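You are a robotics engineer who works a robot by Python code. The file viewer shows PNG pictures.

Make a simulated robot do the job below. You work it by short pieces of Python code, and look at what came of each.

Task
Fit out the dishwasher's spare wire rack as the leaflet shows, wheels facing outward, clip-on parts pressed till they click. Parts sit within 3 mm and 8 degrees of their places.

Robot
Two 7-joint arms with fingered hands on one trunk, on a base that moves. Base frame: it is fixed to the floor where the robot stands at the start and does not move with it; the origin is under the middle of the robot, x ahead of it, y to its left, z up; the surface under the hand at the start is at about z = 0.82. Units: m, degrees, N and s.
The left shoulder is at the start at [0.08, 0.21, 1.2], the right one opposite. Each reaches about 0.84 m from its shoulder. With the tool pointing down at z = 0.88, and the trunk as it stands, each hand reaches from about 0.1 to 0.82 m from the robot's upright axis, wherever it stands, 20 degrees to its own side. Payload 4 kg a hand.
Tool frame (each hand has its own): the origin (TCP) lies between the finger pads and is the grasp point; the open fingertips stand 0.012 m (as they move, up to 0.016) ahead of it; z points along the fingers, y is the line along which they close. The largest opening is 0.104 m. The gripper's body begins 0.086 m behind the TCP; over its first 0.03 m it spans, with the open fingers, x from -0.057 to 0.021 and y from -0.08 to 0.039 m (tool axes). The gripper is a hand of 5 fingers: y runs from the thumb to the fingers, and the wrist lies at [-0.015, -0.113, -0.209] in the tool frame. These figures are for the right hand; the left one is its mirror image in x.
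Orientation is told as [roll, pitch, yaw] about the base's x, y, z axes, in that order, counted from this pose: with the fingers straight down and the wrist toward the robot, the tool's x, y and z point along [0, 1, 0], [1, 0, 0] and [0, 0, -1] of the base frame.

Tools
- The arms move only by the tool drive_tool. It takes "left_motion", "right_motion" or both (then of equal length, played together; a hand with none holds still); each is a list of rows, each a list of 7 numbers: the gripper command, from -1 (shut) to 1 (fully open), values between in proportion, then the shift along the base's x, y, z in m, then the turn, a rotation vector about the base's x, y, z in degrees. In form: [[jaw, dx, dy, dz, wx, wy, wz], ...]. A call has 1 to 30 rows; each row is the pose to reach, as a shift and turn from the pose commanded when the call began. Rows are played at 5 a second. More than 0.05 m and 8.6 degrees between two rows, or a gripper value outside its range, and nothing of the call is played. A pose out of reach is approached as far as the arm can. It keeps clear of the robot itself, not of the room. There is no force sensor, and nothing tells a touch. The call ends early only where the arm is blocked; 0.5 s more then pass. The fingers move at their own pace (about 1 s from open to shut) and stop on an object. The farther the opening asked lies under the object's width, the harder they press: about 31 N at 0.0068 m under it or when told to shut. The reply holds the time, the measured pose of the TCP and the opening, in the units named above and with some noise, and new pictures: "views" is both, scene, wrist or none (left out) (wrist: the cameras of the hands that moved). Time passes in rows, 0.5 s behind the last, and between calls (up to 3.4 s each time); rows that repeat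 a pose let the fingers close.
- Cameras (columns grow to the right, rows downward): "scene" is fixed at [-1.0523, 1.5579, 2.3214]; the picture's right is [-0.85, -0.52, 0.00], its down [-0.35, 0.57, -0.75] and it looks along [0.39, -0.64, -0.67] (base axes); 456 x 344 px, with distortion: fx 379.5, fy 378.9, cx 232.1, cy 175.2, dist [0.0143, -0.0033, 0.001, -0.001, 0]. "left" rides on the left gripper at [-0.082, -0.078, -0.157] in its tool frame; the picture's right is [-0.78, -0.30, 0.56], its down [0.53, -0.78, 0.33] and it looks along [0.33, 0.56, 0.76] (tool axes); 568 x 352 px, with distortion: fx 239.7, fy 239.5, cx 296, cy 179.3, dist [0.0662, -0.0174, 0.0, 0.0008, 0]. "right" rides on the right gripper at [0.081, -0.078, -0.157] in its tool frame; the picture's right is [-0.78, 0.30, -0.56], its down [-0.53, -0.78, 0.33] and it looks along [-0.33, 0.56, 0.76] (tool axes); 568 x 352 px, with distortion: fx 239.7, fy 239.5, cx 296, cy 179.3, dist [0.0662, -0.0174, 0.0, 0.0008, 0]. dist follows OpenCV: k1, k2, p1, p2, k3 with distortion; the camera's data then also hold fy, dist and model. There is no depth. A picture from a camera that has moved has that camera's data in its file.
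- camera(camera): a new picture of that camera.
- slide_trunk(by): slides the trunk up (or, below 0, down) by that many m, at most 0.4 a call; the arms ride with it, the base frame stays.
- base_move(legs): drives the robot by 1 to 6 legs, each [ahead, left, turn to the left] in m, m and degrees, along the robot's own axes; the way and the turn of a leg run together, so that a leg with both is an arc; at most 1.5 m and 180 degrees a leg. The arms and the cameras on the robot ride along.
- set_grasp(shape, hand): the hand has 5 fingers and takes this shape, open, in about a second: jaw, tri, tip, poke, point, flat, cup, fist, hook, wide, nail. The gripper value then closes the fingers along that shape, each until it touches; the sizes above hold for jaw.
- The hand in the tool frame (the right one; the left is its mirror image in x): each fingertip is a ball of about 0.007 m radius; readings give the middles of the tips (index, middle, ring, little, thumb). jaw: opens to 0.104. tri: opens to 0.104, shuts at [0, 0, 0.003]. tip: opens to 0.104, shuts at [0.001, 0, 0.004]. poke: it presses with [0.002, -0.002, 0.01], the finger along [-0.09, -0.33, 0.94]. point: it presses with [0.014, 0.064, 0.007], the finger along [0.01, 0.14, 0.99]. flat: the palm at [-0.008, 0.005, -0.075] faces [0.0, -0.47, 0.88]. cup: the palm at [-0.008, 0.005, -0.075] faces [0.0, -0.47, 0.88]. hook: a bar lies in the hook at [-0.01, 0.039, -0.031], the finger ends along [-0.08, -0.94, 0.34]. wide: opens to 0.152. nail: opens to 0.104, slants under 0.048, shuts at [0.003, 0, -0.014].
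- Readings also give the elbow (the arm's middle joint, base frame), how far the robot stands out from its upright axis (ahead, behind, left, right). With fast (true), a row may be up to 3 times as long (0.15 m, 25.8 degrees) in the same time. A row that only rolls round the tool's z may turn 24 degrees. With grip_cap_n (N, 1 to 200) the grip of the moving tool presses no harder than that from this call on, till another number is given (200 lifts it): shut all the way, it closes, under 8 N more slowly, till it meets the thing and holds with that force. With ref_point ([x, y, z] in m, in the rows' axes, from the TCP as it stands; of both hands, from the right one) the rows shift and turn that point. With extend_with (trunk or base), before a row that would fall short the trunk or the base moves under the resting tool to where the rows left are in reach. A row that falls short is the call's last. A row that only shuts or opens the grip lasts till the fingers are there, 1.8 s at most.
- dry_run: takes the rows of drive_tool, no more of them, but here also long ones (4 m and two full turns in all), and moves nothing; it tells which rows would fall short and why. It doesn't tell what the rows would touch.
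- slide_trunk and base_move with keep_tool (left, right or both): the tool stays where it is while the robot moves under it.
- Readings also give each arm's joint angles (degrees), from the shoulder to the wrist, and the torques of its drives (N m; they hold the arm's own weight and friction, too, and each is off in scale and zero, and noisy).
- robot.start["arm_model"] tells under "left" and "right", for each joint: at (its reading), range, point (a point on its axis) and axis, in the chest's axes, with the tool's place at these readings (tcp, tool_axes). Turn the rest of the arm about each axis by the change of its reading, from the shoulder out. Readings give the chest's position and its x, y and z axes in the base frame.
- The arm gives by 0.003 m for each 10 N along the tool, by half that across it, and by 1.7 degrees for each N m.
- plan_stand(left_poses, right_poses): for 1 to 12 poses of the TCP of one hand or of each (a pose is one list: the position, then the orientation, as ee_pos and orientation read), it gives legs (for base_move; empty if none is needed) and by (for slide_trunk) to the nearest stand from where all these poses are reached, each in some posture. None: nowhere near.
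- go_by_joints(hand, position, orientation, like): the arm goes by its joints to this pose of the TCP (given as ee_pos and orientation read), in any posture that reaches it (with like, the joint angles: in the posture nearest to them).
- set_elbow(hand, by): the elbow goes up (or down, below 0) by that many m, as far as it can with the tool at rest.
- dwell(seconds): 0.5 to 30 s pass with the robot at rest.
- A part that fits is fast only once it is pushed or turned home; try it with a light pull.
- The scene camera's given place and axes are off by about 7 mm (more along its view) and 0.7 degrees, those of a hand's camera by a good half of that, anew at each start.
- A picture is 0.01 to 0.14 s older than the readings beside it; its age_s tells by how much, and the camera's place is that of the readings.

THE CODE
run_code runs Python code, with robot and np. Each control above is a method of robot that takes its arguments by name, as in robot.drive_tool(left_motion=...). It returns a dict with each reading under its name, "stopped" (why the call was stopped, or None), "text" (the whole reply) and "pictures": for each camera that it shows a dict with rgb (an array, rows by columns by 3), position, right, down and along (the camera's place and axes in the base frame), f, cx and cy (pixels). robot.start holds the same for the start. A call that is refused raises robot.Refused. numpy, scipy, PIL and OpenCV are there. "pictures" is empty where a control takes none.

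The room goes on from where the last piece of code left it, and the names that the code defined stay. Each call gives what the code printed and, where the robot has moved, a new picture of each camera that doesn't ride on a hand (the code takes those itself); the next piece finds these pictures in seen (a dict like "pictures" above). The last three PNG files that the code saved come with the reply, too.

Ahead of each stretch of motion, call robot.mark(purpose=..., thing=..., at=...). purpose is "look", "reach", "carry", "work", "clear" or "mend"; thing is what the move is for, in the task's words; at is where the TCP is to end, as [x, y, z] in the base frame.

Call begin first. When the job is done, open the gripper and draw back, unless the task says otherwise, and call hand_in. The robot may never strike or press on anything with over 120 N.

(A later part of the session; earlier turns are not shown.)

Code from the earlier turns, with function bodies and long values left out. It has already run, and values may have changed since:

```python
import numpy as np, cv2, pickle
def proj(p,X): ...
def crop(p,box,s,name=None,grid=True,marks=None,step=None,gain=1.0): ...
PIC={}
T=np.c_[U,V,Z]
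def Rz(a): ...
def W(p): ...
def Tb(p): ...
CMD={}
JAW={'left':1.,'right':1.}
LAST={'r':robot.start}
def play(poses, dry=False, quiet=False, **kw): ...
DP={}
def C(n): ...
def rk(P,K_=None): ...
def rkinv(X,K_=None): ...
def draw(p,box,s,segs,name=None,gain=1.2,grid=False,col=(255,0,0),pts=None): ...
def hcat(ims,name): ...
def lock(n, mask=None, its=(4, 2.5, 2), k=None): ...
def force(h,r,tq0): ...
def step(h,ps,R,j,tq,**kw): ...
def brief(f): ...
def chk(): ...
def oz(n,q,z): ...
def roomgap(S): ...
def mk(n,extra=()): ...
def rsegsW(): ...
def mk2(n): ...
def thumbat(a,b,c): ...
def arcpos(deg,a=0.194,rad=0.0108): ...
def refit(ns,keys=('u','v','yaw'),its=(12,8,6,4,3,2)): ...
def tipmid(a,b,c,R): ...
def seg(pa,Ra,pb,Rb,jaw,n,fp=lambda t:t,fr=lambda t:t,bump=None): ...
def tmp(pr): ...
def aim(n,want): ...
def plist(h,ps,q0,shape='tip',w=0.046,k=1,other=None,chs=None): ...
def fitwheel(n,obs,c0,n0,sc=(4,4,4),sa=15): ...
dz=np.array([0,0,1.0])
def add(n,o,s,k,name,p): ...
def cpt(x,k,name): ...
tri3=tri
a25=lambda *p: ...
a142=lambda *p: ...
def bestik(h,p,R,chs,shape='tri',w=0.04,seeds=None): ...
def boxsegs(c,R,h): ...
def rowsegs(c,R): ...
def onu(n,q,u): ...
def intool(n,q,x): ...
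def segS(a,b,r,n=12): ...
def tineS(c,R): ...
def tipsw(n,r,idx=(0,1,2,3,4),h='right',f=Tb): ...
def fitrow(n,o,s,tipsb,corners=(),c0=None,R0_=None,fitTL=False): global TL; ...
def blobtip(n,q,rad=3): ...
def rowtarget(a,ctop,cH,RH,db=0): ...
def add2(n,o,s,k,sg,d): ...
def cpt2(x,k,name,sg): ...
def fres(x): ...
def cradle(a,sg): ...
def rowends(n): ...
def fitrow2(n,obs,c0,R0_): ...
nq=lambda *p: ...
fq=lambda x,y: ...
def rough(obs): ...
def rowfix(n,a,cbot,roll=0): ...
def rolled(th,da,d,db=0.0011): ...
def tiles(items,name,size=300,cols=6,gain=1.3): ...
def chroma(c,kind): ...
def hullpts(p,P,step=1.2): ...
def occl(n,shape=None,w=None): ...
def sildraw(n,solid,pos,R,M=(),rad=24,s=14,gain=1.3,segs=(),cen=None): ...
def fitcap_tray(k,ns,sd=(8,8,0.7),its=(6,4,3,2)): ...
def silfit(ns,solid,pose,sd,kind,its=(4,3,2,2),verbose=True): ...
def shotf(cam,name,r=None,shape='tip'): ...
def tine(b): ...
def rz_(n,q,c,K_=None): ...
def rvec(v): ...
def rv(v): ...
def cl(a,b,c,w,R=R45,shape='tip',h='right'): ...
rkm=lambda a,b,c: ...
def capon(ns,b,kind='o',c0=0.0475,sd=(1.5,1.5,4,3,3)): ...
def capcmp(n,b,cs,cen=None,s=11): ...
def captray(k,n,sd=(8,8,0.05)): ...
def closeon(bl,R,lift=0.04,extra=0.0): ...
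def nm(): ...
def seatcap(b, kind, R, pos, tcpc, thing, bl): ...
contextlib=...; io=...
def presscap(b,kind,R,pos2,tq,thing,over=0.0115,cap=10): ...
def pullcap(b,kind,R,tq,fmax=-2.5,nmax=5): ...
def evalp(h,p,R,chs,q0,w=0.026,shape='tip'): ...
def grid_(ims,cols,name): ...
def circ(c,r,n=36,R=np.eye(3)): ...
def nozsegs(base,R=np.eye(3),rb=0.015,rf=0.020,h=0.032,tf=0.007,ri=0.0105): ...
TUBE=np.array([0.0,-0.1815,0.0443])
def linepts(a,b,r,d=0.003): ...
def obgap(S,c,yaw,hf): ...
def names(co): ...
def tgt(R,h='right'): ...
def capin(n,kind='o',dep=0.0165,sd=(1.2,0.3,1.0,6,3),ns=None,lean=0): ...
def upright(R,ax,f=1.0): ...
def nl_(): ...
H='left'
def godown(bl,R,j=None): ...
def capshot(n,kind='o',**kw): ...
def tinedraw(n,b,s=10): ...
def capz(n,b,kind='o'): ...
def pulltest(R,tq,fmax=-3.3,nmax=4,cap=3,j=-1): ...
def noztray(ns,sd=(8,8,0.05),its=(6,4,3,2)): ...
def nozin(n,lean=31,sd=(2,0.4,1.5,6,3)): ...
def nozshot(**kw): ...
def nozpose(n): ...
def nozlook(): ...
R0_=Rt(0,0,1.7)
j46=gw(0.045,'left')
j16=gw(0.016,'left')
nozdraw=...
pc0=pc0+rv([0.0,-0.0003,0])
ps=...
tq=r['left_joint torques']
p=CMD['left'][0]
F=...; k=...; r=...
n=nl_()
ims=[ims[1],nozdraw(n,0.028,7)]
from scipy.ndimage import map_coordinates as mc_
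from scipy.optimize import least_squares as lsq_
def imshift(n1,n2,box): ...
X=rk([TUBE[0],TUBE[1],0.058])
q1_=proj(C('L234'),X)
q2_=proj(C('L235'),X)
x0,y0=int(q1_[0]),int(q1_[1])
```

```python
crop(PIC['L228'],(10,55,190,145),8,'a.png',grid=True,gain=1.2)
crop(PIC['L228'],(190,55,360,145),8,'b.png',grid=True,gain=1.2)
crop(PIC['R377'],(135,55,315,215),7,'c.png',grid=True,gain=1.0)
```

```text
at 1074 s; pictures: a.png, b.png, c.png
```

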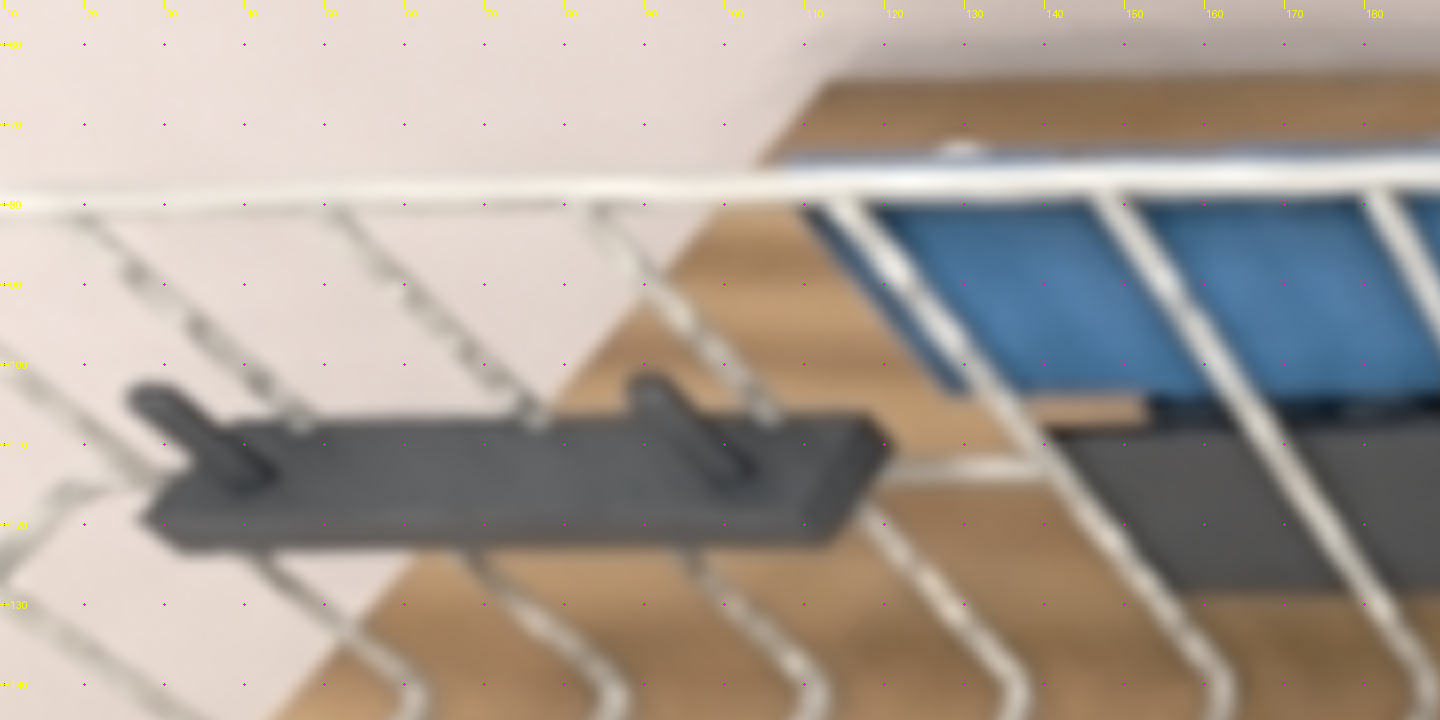

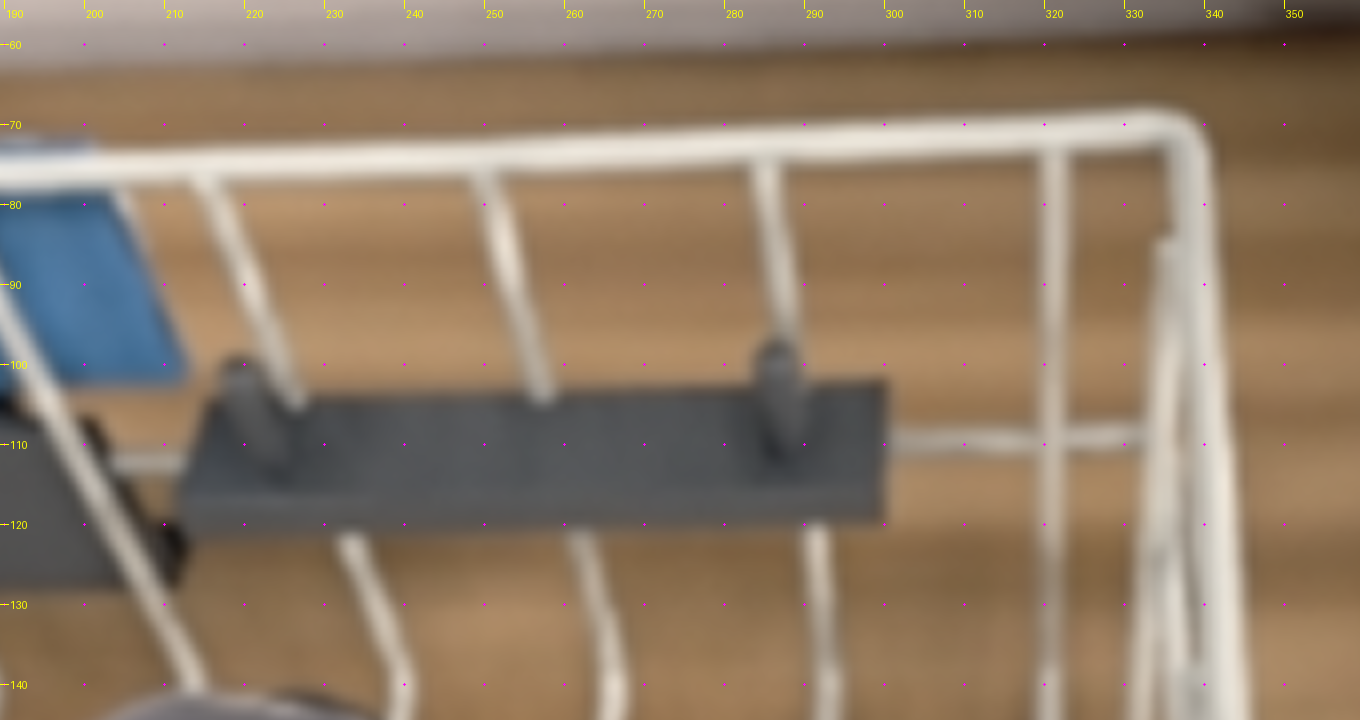

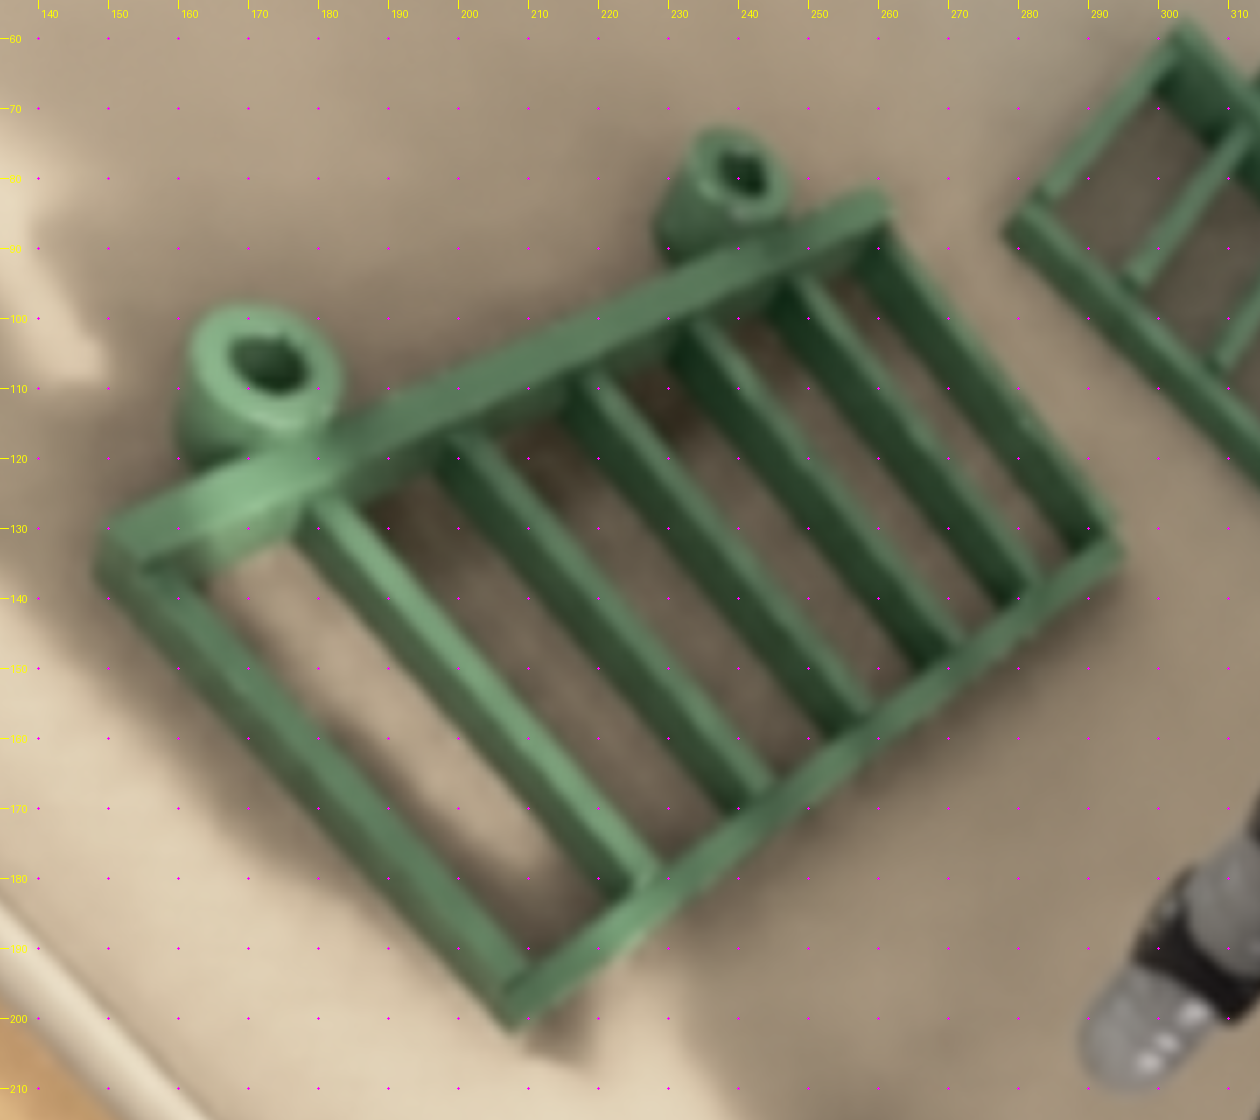

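```python
for n_ in ('R308','R311','L209','L215','L228','L229','R315','R397'):
    if n_ not in DP or True:
        with contextlib.redirect_stdout(io.StringIO()): lock(n_,mk(n_),its=(5,3,2,2))
h2=lambda x,y:(x/2-0.5,y/2-0.5)
for b,obs in {160:[('L228',(28.3,104.2)),('R311',h2(384,62)),('L209',h2(808,175)),('R315',h2(720,31))],80:[('L228',(90.3,103)),('R311',h2(519,176)),('R308',h2(614,27)),('L209',h2(909,121))],-80:[('L228',(219.3,100.7)),('R308',h2(858,270))],-160:[('L228',(286.4,98.8)),('R308',h2(953,358))]}.items():
    X,e=tri3(obs); print(b,(rkinv(X)*1000).round(1),e)
def pinsegs(a=0.162,ct=0.085,cb=0.066,r=0.0033):
    s=[]
    for b in (0.16,0.08,-0.08,-0.16):
        s+= [circ(rk([a,b,ct]),r,12),circ(rk([a,b,cb]),r,12)]
    return s
ims=[]
for n_,b in [('L228',0.12),('L228',-0.12),('R311',0.12),('R308',0.08),('R308',-0.12),('L209',0.12)]:
    q=proj(C(n_),rk([0.162,b,0.075])); q=[int(q[0]),int(q[1])]
    ims.append(draw(C(n_),(q[0]-55,q[1]-40,q[0]+55,q[1]+40),5,pinsegs(),gain=1.3))
grid_(ims,3,'a.png')
```

```text
160 [159.  160.4  87.9] [1.5, 1.3, 1.4, 0.2]
80 [159.1  80.1  89. ] [0.9, 0.3, 1.7, 0.7]
-80 [160.1 -79.5  89.3] [0.3, 0.4]
-160 [ 159.7 -159.5   90.3] [0.1, 0.1]
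at 1074 s; pictures: a.png
```

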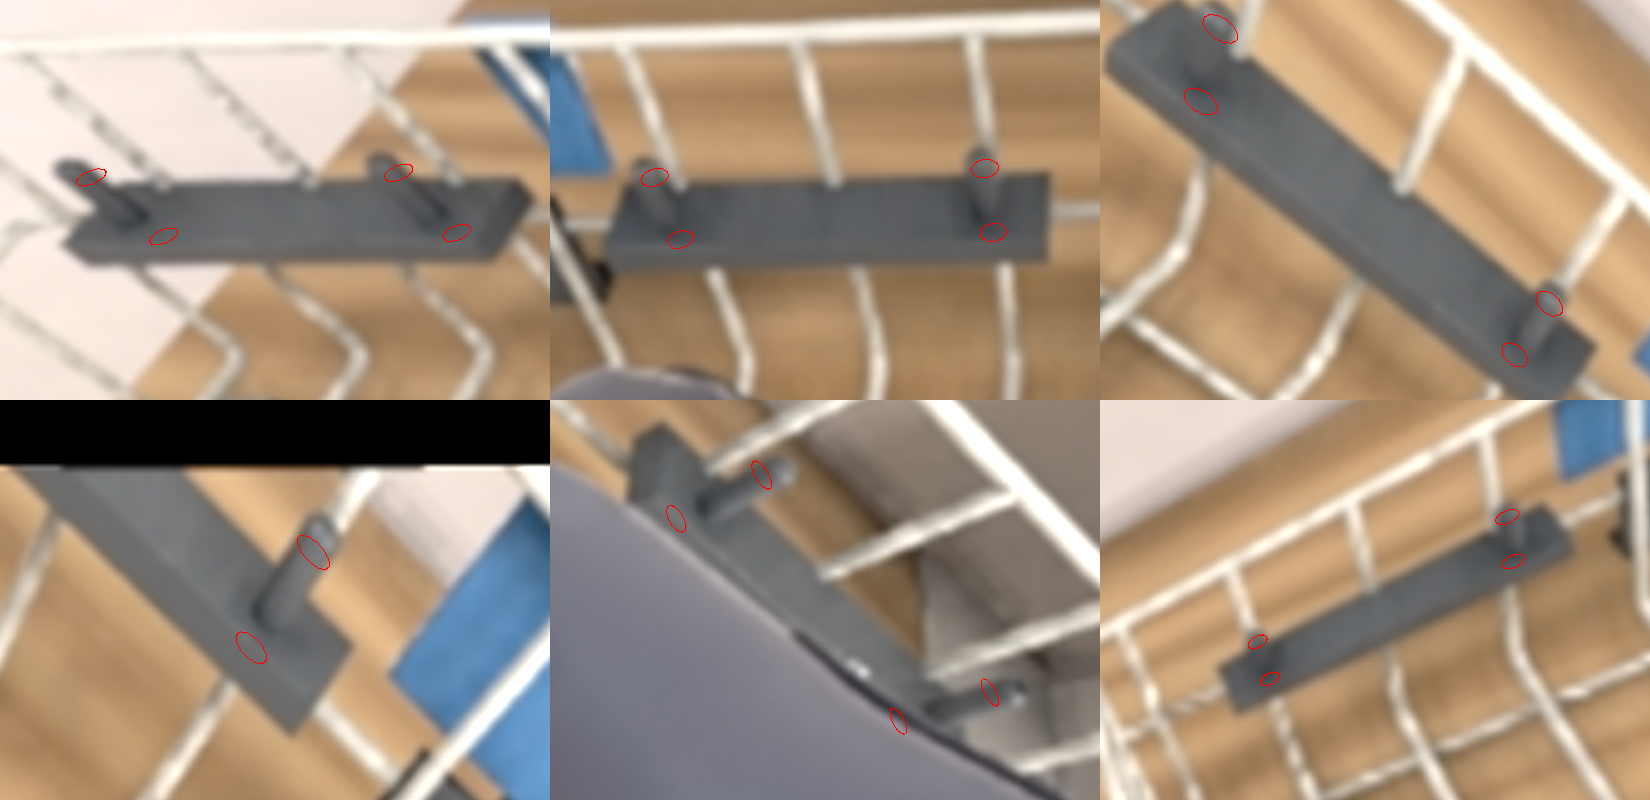

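```python
def railsegs(c=0.073,a0=0.150,a1=0.171,hb=0.054):
    s=[]
    for b0 in (0.12,-0.12):
        s.append(rk(np.array([[a0,b0-hb,c],[a1,b0-hb,c],[a1,b0+hb,c],[a0,b0+hb,c],[a0,b0-hb,c]])))
    return s
ims=[]
for n_,b in [('L228',0.12),('L228',-0.12),('R311',0.12),('R308',0.08),('R308',-0.12),('L209',0.12)]:
    q=proj(C(n_),rk([0.162,b,0.075])); q=[int(q[0]),int(q[1])]
    ims.append(draw(C(n_),(q[0]-55,q[1]-40,q[0]+55,q[1]+40),5,pinsegs(0.1597,0.090,0.073,0.003)+railsegs(),gain=1.3))
grid_(ims,3,'a.png')
# shelf model: origin between rings at the underside, x toward the wall (rings), y along the back bar
def shelfsegs(o,R,L=0.128,hr=0.016,hb=0.016,hs=0.010,xb=(-0.014,-0.008),xf=(-0.074,-0.069),ro=0.008,ri=0.004):
    f=lambda P: o+np.array(P)@R.T
    s=[]
    for y in (-0.04,0.04):
        s+=[circ(f([0,y,hr]),ro,18,R),circ(f([0,y,hr]),ri,12,R),circ(f([0,y,0]),ro,18,R)]
    rect=lambda x0,x1,y0,y1,z: f([[x0,y0,z],[x1,y0,z],[x1,y1,z],[x0,y1,z],[x0,y0,z]])
    s+=[rect(xb[0],xb[1],-L/2,L/2,hb),rect(xf[0],xf[1],-L/2,L/2,hs),rect(xf[0],xb[1],-L/2,L/2,0)]
    return s
for q in [(172.7,106.8),(240.3,79.3)]: print(oz('R377',q,0.8405))
for q in [h2(116,96),h2(378,191)]: print(oz('R341',q,0.8405))
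for q in [h2(96,543),h2(410,526)]: print(oz('R385',q,0.8405))
print(Tb(tri3([('R341',h2(116,96)),('R385',h2(96,543)),('L225',h2(69,274))])[0]),Tb(tri3([('R341',h2(378,191)),('R385',h2(410,526)),('R369',h2(234,94)),('L225',h2(206,225))])[0]))
print(Tb(tri3([('R377',(172.7,106.8)),('L219',h2(893,160))])[0]),Tb(tri3([('R377',(240.3,79.3)),('L219',h2(769,149))])[0]))
```

```text
[ 0.54076224 -0.11098806  0.8405    ]
[ 0.62138472 -0.11003247  0.8405    ]
[ 0.75884109 -0.13536499  0.8405    ]
[ 0.77752182 -0.21270586  0.8405    ]
[ 0.75828777 -0.13624705  0.8405    ]
[ 0.77747246 -0.21261227  0.8405    ]
[ 0.7593366  -0.1366594   0.83961282] [ 0.77913117 -0.21376736  0.83855169]
[ 0.53999255 -0.11174638  0.84220767] [ 0.6198064  -0.11085196  0.84234298]
at 1074 s; pictures: a.png
```

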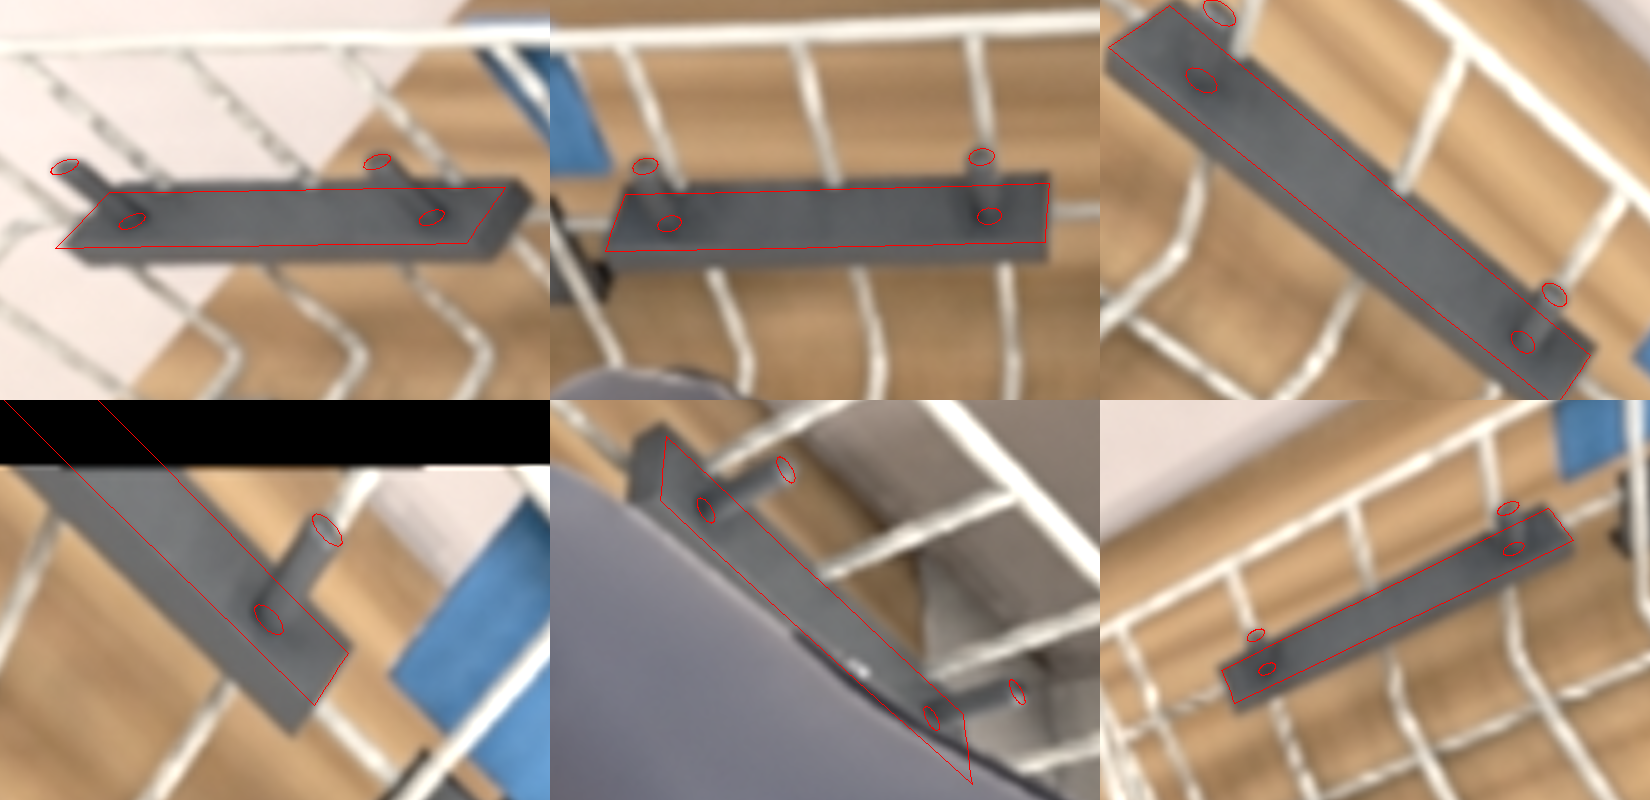

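```python
PINA=0.1603
def shelfpose(r1,r2):
    r1=np.array(r1); r2=np.array(r2); y=np.r_[r1-r2,0]; y/=np.linalg.norm(y); x=np.cross(y,[0,0,1.])
    return W(np.r_[(r1+r2)/2,0.8245]), T@np.c_[x,y,[0,0,1.]]
oA,RA=shelfpose([0.7586,-0.1358],[0.7776,-0.2130]); oB,RB=shelfpose([0.5406,-0.1112],[0.6208,-0.1103])
print((RA[:,0]@T).round(3),(RB[:,0]@T).round(3))
a=draw(C('R377'),(140,60,310,210),5,shelfsegs(oB,RB),gain=1.0)
b=draw(C('R341'),(0,25,230,200),4,shelfsegs(oA,RA),gain=1.3)
hcat([a,b],'a.png')
a=draw(C('L219'),(300,0,510,100),7,shelfsegs(oB,RB)+shelfsegs(oA,RA),'b.png',gain=1.2)
a=draw(C('L225'),(0,95,160,210),8,shelfsegs(oA,RA),'c.png',gain=1.3)
```

```text
[0.971 0.239 0.   ] [-0.011  1.     0.   ]
at 1074 s; pictures: a.png, b.png, c.png
```

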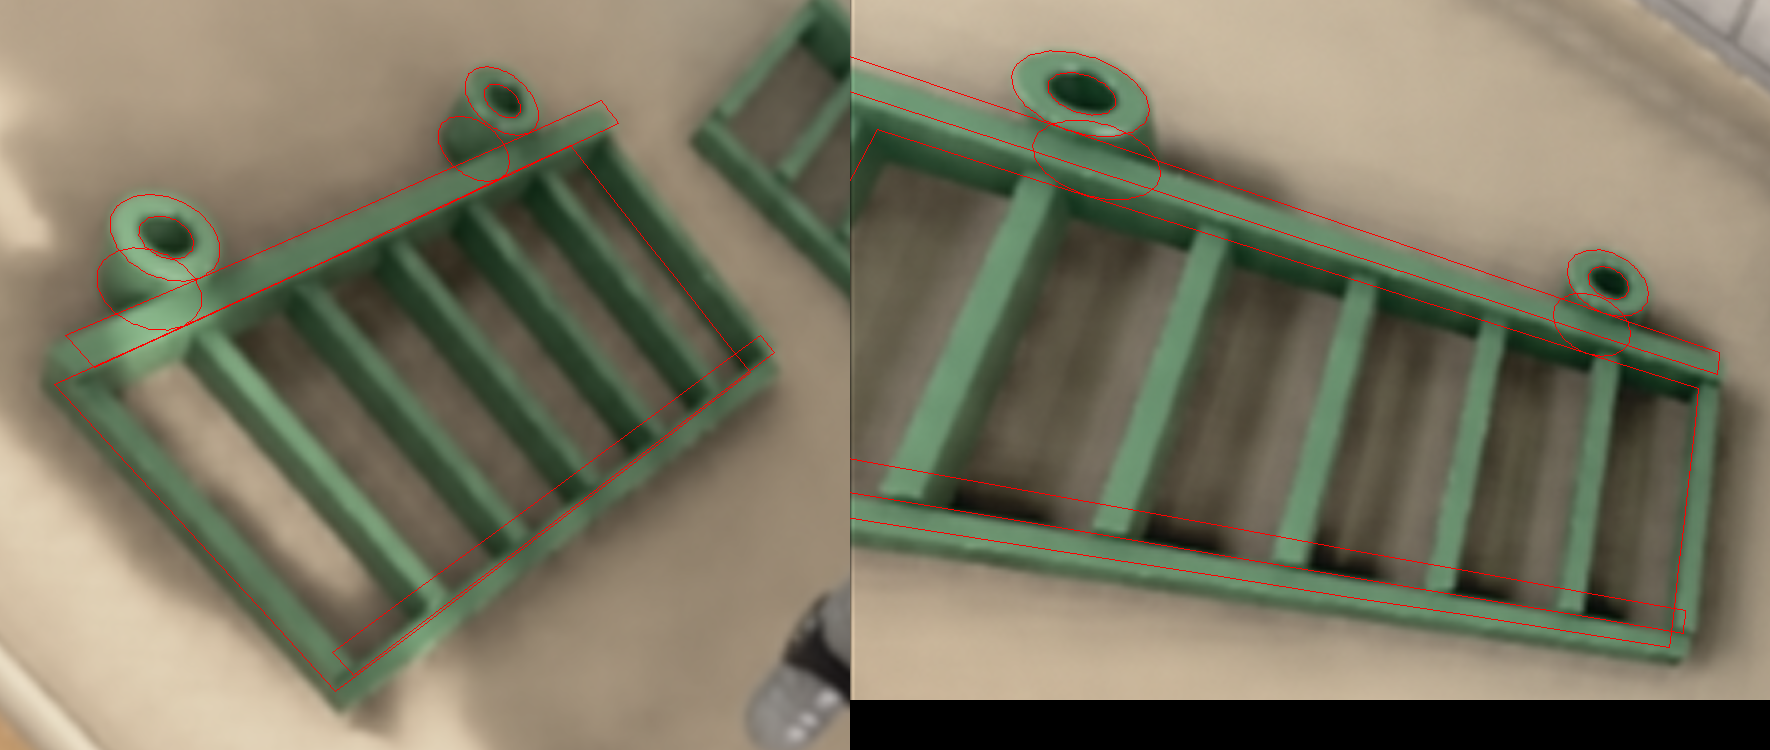

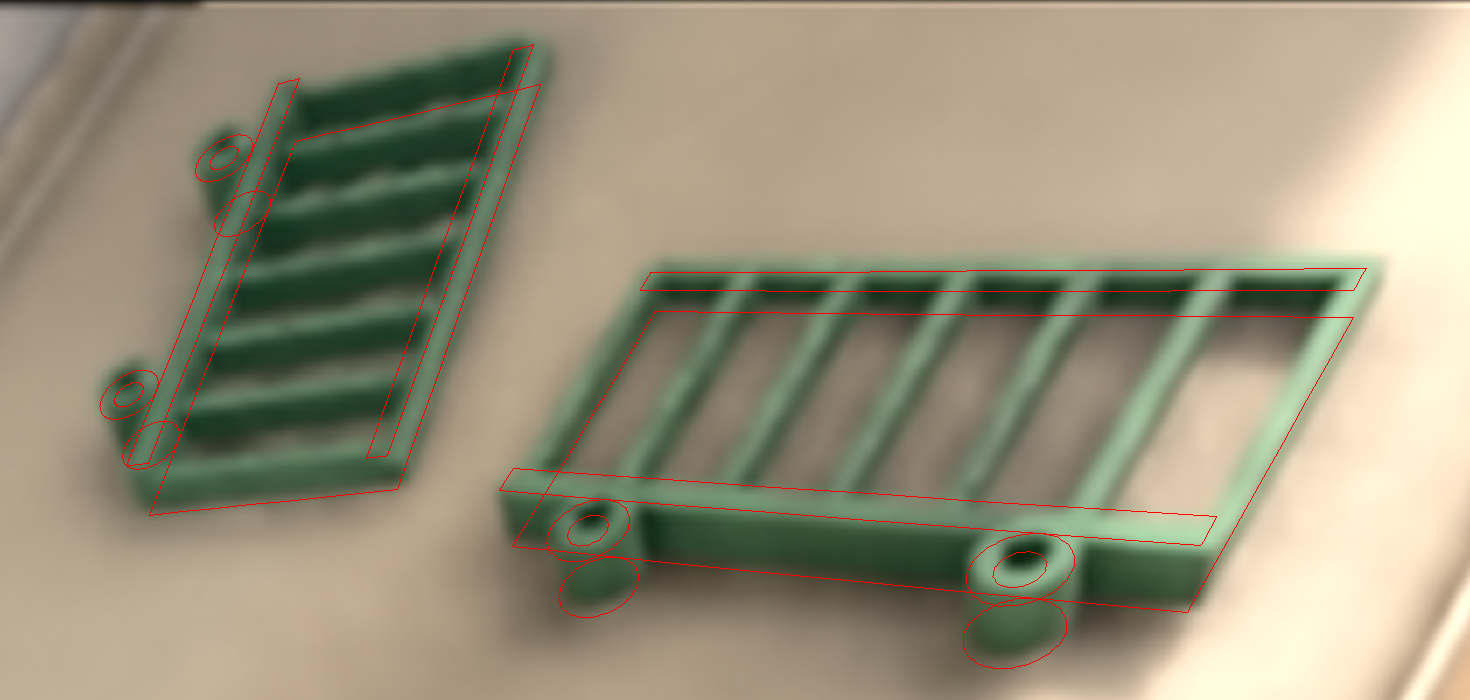

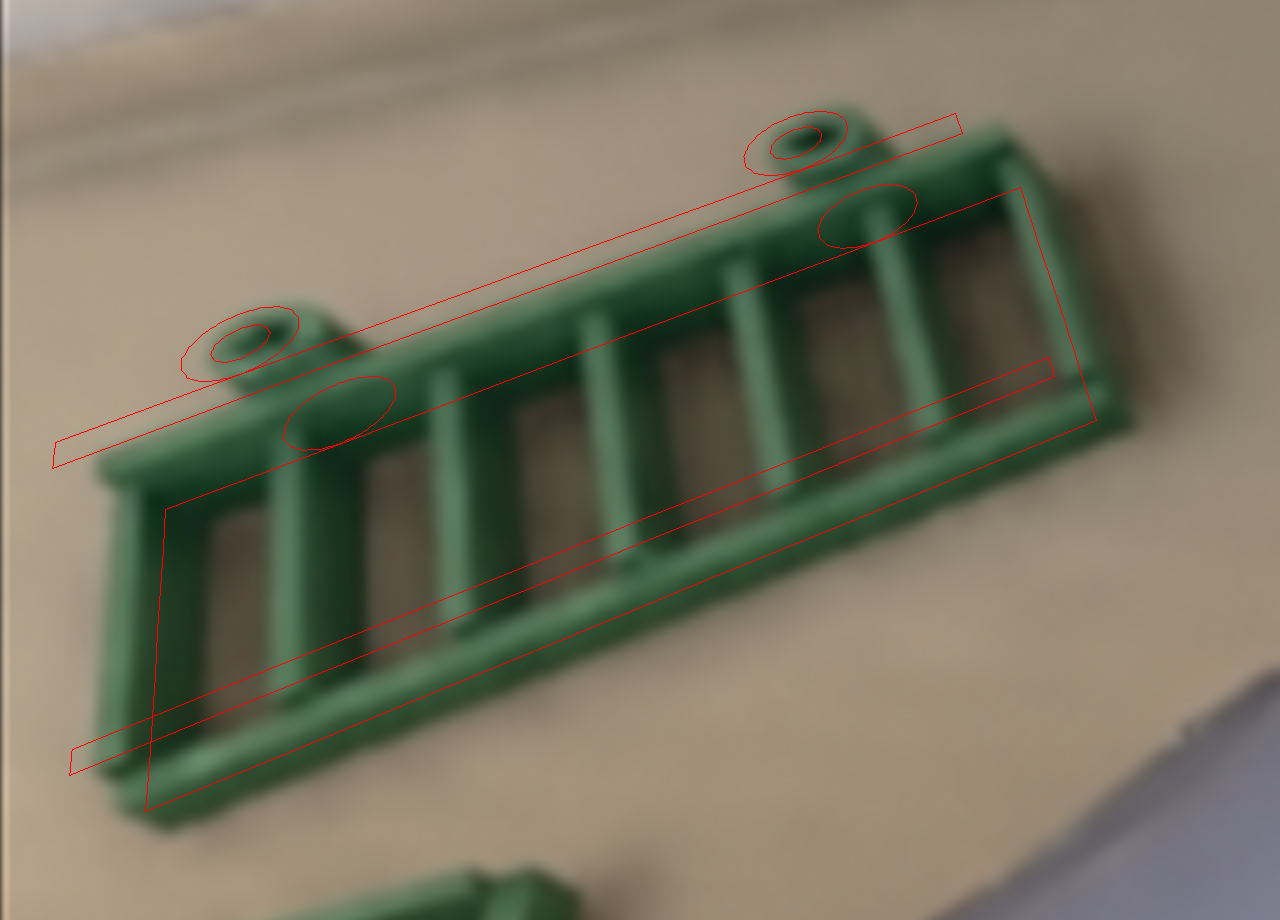

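```python
def shelfsegs(o,R,L=0.130,hr=0.0162,hb=0.012,hs=0.010,hf=0.007,xb=(-0.014,-0.008),xf=(-0.077,-0.073),ro=0.008,ri=0.004,slats=True):
    f=lambda P: o+np.array(P)@R.T
    s=[]
    for y in (-0.04,0.04):
        s+=[circ(f([0,y,hr]),ro,18,R),circ(f([0,y,hr]),ri,12,R)]
    rect=lambda x0,x1,y0,y1,z: f([[x0,y0,z],[x1,y0,z],[x1,y1,z],[x0,y1,z],[x0,y0,z]])
    s+=[rect(xb[0],xb[1],-L/2,L/2,hb),rect(xf[0],xf[1],-L/2,L/2,hf)]
    if slats:
        for k in range(-3,4): s.append(rect(xf[1],xb[0],k*0.021-0.002,k*0.021+0.002,hs))
    return s
a=draw(C('R377'),(140,60,310,210),5,shelfsegs(oB,RB),gain=1.0)
b=draw(C('R341'),(0,25,230,200),4,shelfsegs(oA,RA),gain=1.3)
hcat([a,b],'a.png')
a=draw(C('L225'),(0,95,160,210),7,shelfsegs(oA,RA),'b.png',gain=1.3)
def hsegs(o,R,L=0.104,Wd=0.020,Hh=0.026): return boxsegs(o+R[:,2]*Hh/2,R,(L/2,Wd/2,Hh/2))
oH=W([0.688,-0.435,0.8245]); RH=T@Rz(13.5)
ims=[]
for n_,bx,s in [('L225',(240,75,320,155),6),('L216',(235,100,315,180),6),('R393',(110,230,240,352),4),('R394',(120,220,260,352),4),('R369',(285,185,385,315),4),('R14',(110,0,330,130),2)]:
    ims.append(draw(C(n_),bx,s,hsegs(oH,RH),gain=1.4))
grid_(ims,3,'c.png')
```

```text
at 1074 s; pictures: a.png, b.png, c.png
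```

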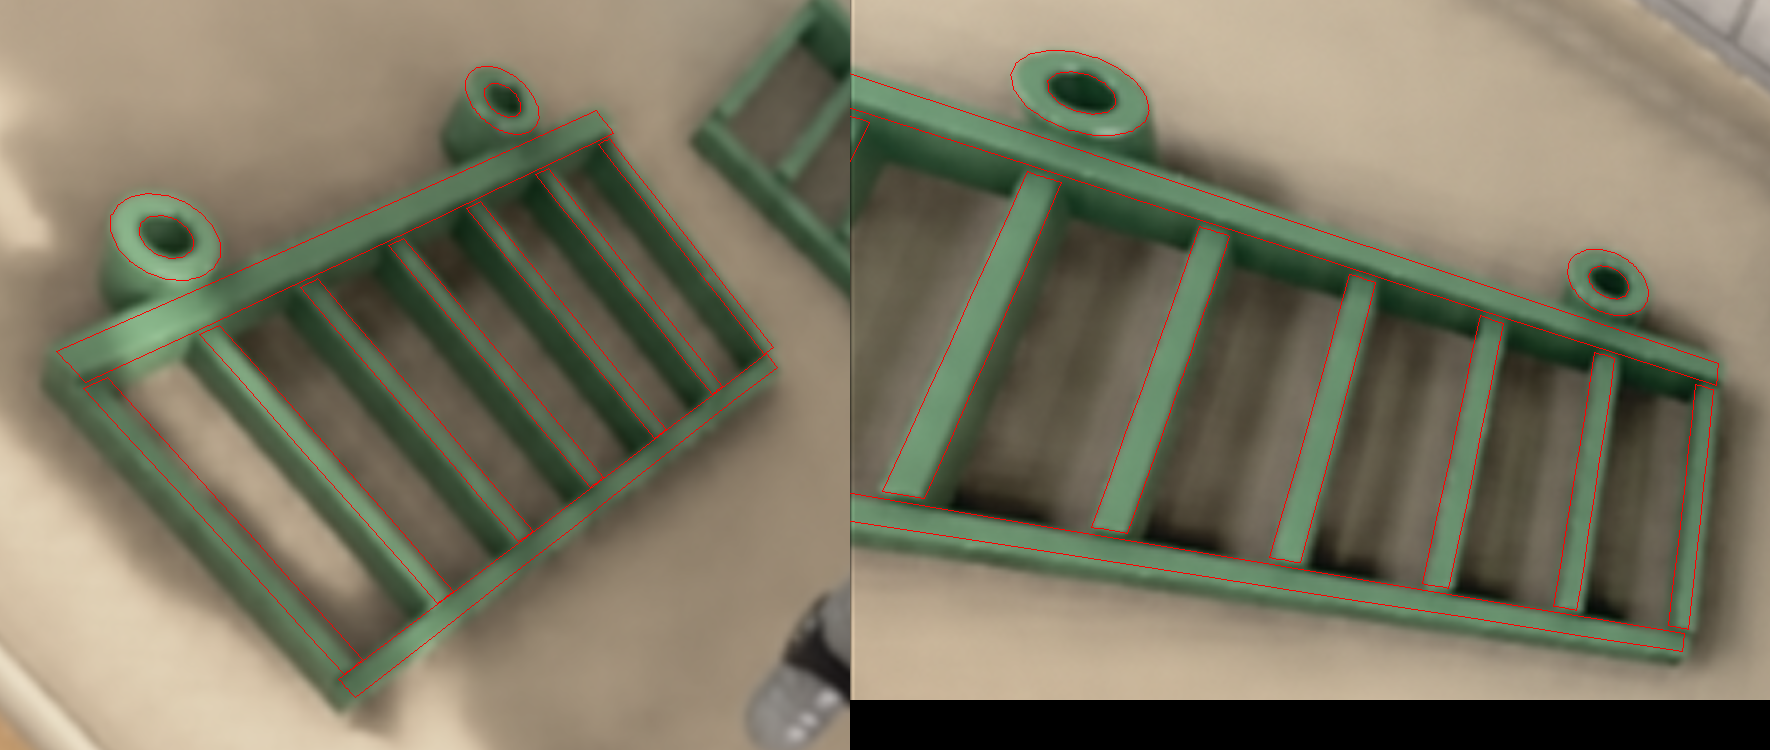

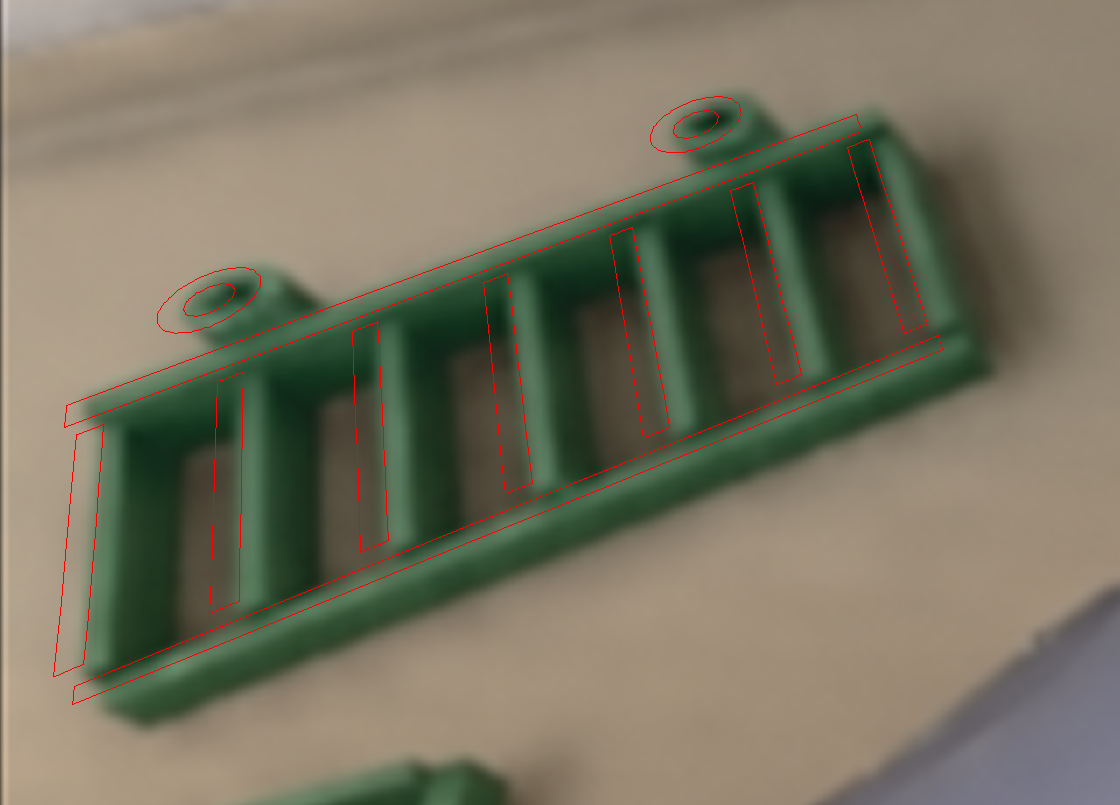

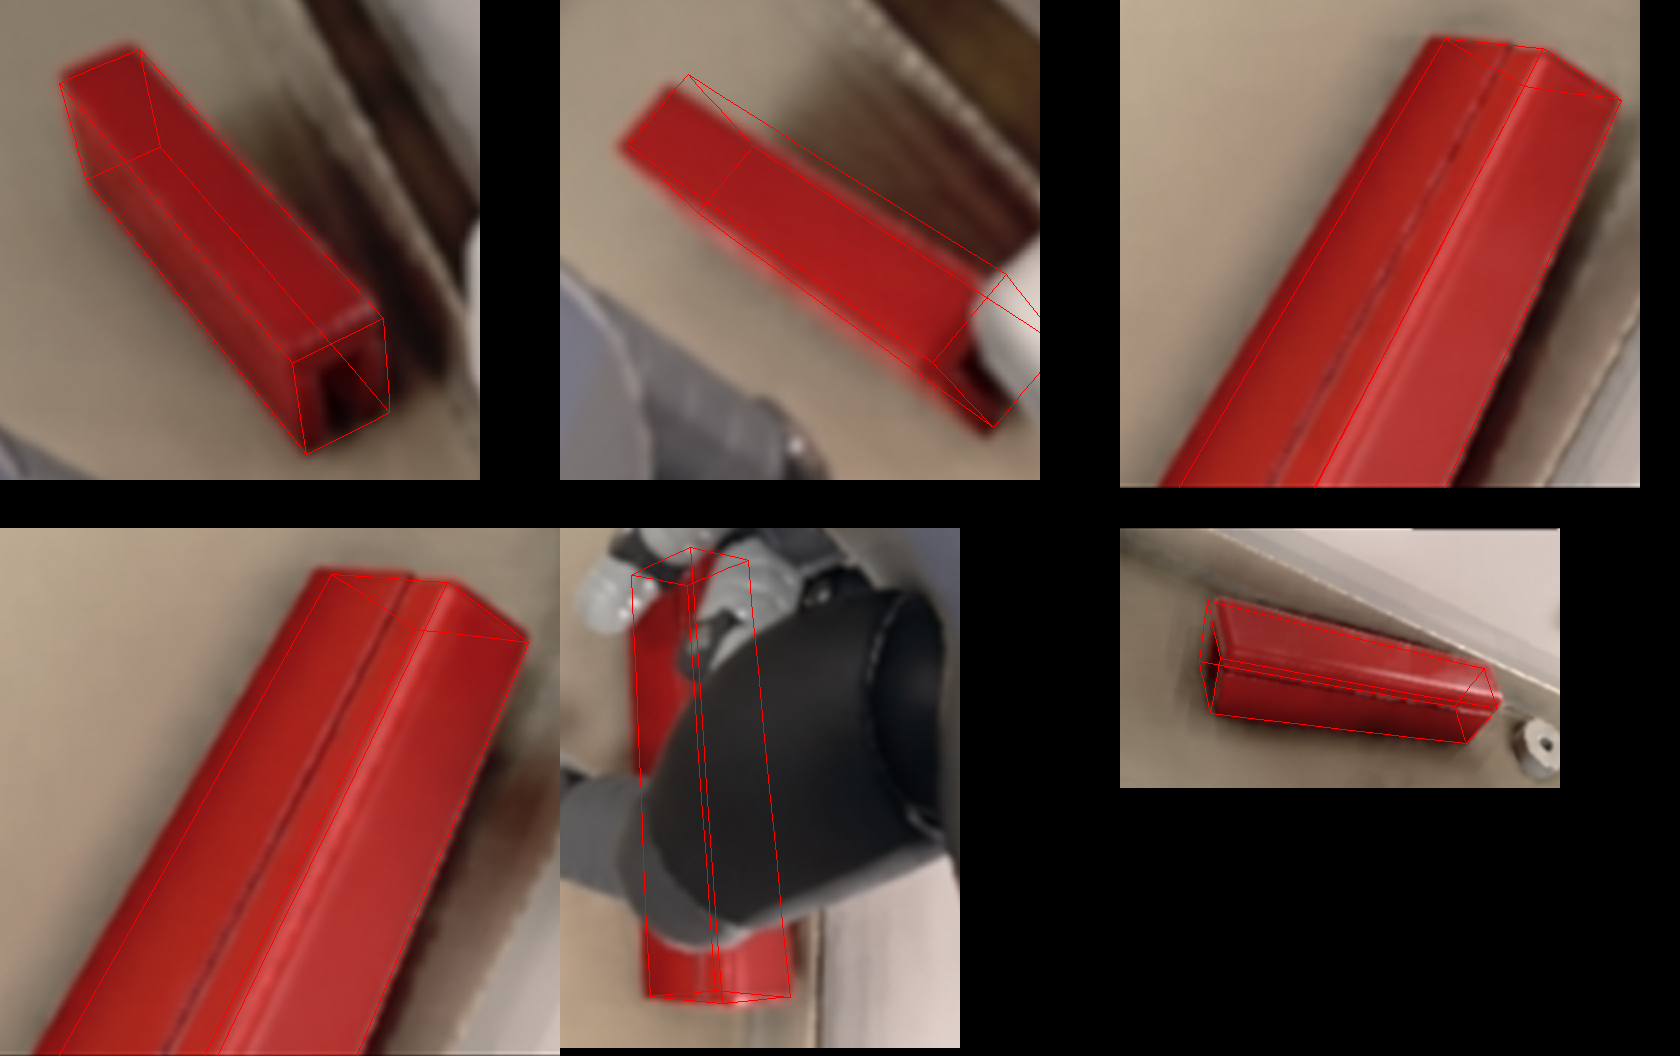

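```python
import time
chk()
print(H,CMD['left'][0],JAW,j46,pc0,R0_)
r=LAST['r']
print({k:(v if k not in('pictures','text') else None) for k,v in r.items()})
import inspect
```

```text
restored ['f', 'Rp']
left [0.59295184 0.33838446 0.8792126 ] {'left': -1, 'right': -0.5384615384615384} -0.13461538461538458 [0.59295184 0.33838446 0.8204126 ] [[-0.36162457  0.9323238   0.        ]
 [ 0.9323238   0.36162457  0.        ]
 [ 0.          0.         -1.        ]]
{'stopped': None, 'text': None, 'time_s': 1073.8, 'left_ee_pos': [0.5945, 0.3388, 0.8786], 'left_orientation': [0.0, -0.1, 21.3], 'left_grip_width': 0.0291, 'left_shape': 'tip', 'left_fingertips': [[0.0003, 0.0212, 0.0036], [0.0082, -0.0041, -0.0535], [0.0252, -0.0068, -0.0597], [0.037, -0.0086, -0.0662], [-0.0003, -0.0259, 0.0038]], 'left_joint angles': [55.6, 12.4, -38.8, 94.7, 6.9, -67.2, 1.8], 'left_joint torques': [-2.15, 10.22, 1.58, 7.18, -0.03, 0.93, 0.12], 'left_elbow': [0.2133, 0.2168, 0.9964], 'right_ee_pos': [0.1997, -0.0425, 0.8276], 'right_orientation': [72.6, 42.0, 30.2], 'right_grip_width': 0.0248, 'right_shape': 'tip', 'right_fingertips': [[0.0002, 0.0187, 0.0037], [-0.0077, -0.0039, -0.0475], [-0.0248, -0.0071, -0.0551], [-0.0357, -0.008, -0.0625], [0.0, -0.0199, 0.0034]], 'right_joint angles': [-6.5, -45.4, 0.1, 100.2, 60.4, -69.8, -0.2], 'right_joint torques': [0.69, -3.92, -1.98, 3.52, 0.83, -0.51, 0.14], 'right_elbow': [0.0016, -0.2916, 1.0974], "left joints allow a turn about the tool's z of": [180.0, -180.0], 'trunk travel left (down, up)': [-0.667, 0.173], 'robot x, y, heading': [0.1315, -0.0481, 4.1], 'stands out': [0.535, 0.27, 0.418, 0.284], 'chest position': [0.1332, -0.0469, 1.2933], 'chest axes': [[0.9975, 0.0711, -0.0012], [-0.0711, 0.9975, -0.0007], [0.0012, 0.0008, 1.0]], 'pictures':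 None}
obgap (S, excl=None, extra=None)
at 1074 s; pictures: none, as the robot has not moved
```

```python
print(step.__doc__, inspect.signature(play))
p=CMD['left'][0].copy()
print(rkinv(p)*1000 if np.abs(rkinv(p)).max()<2 else rkinv(p))
print('up path IK'); 
qL=np.array(LAST['r']['left_joint angles'])
plist('left',[(p+dz*z,R0_) for z in (0,0.03,0.06,0.09,0.11)],qL,'tip',0.045)
brief(plist)
```

```text
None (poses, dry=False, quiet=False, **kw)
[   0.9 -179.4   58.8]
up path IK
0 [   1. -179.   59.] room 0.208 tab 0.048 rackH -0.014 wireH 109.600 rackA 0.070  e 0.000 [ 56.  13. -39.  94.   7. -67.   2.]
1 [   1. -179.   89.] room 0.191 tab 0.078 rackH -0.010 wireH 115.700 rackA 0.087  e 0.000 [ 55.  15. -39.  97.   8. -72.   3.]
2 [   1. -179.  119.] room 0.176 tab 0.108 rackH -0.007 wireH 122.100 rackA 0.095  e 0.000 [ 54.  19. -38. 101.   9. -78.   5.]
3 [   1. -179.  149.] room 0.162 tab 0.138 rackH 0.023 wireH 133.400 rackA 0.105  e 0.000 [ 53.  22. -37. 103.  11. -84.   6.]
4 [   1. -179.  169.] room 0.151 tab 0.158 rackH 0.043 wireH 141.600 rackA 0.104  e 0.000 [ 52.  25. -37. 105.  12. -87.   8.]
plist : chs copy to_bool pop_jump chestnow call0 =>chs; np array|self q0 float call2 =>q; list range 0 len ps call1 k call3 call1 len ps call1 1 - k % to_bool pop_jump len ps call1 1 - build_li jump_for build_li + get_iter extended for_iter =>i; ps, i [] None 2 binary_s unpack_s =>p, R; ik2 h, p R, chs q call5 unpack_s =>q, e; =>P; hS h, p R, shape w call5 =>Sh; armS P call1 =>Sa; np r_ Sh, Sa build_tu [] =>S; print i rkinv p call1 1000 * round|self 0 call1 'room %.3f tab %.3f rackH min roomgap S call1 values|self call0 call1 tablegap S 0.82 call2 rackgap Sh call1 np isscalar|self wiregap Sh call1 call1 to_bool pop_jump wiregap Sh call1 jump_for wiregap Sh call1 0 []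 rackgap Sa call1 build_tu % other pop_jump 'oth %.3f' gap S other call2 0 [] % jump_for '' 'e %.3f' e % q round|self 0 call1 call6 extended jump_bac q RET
at 1074 s; pictures: none, as the robot has not moved
```

```python
brief(evalp); brief(roomgap)
print(Tb(oH), RH)
r=robot.camera(camera='scene')
from PIL import Image
im=r['pictures']['scene']['rgb']; Image.fromarray(im).resize((1368,1032),Image.LANCZOS).save('a.png')
```

```text
evalp : ik2 h, p R, chs np array|self q0 float call2 call5 unpack_s =>q, e; =>P; hS h, p R, shape w call5 =>Sh; armS P call1 =>Sa; np r_ Sh, Sa build_tu [] =>S; roomgap S call1 =>g; min g, g get ('key',) call2 =>k; e, g k [] k, q build_tu RET

roomgap : S None None build_sl None 3 build_sl build_tu [] T @ =>P; dict P None None build_sl 1 build_tu [] 0.506 + S None None build_sl 3 build_tu [] - min|self call0 boxgap S (-1, -0.6, 0.9) (0.576, -0.447, 0.927) call3 boxgap S (0.76, -0.6, 1.25) (1.1, 1.5, 1.6) call3 ('wall', 'sill', 'shelf') call3 RET

[ 0.688  -0.435   0.8245] [[ 0.83867057 -0.54463904  0.        ]
 [ 0.54463904  0.83867057  0.        ]
 [ 0.          0.          1.        ]]
at 1074 s; pictures: a.png
```

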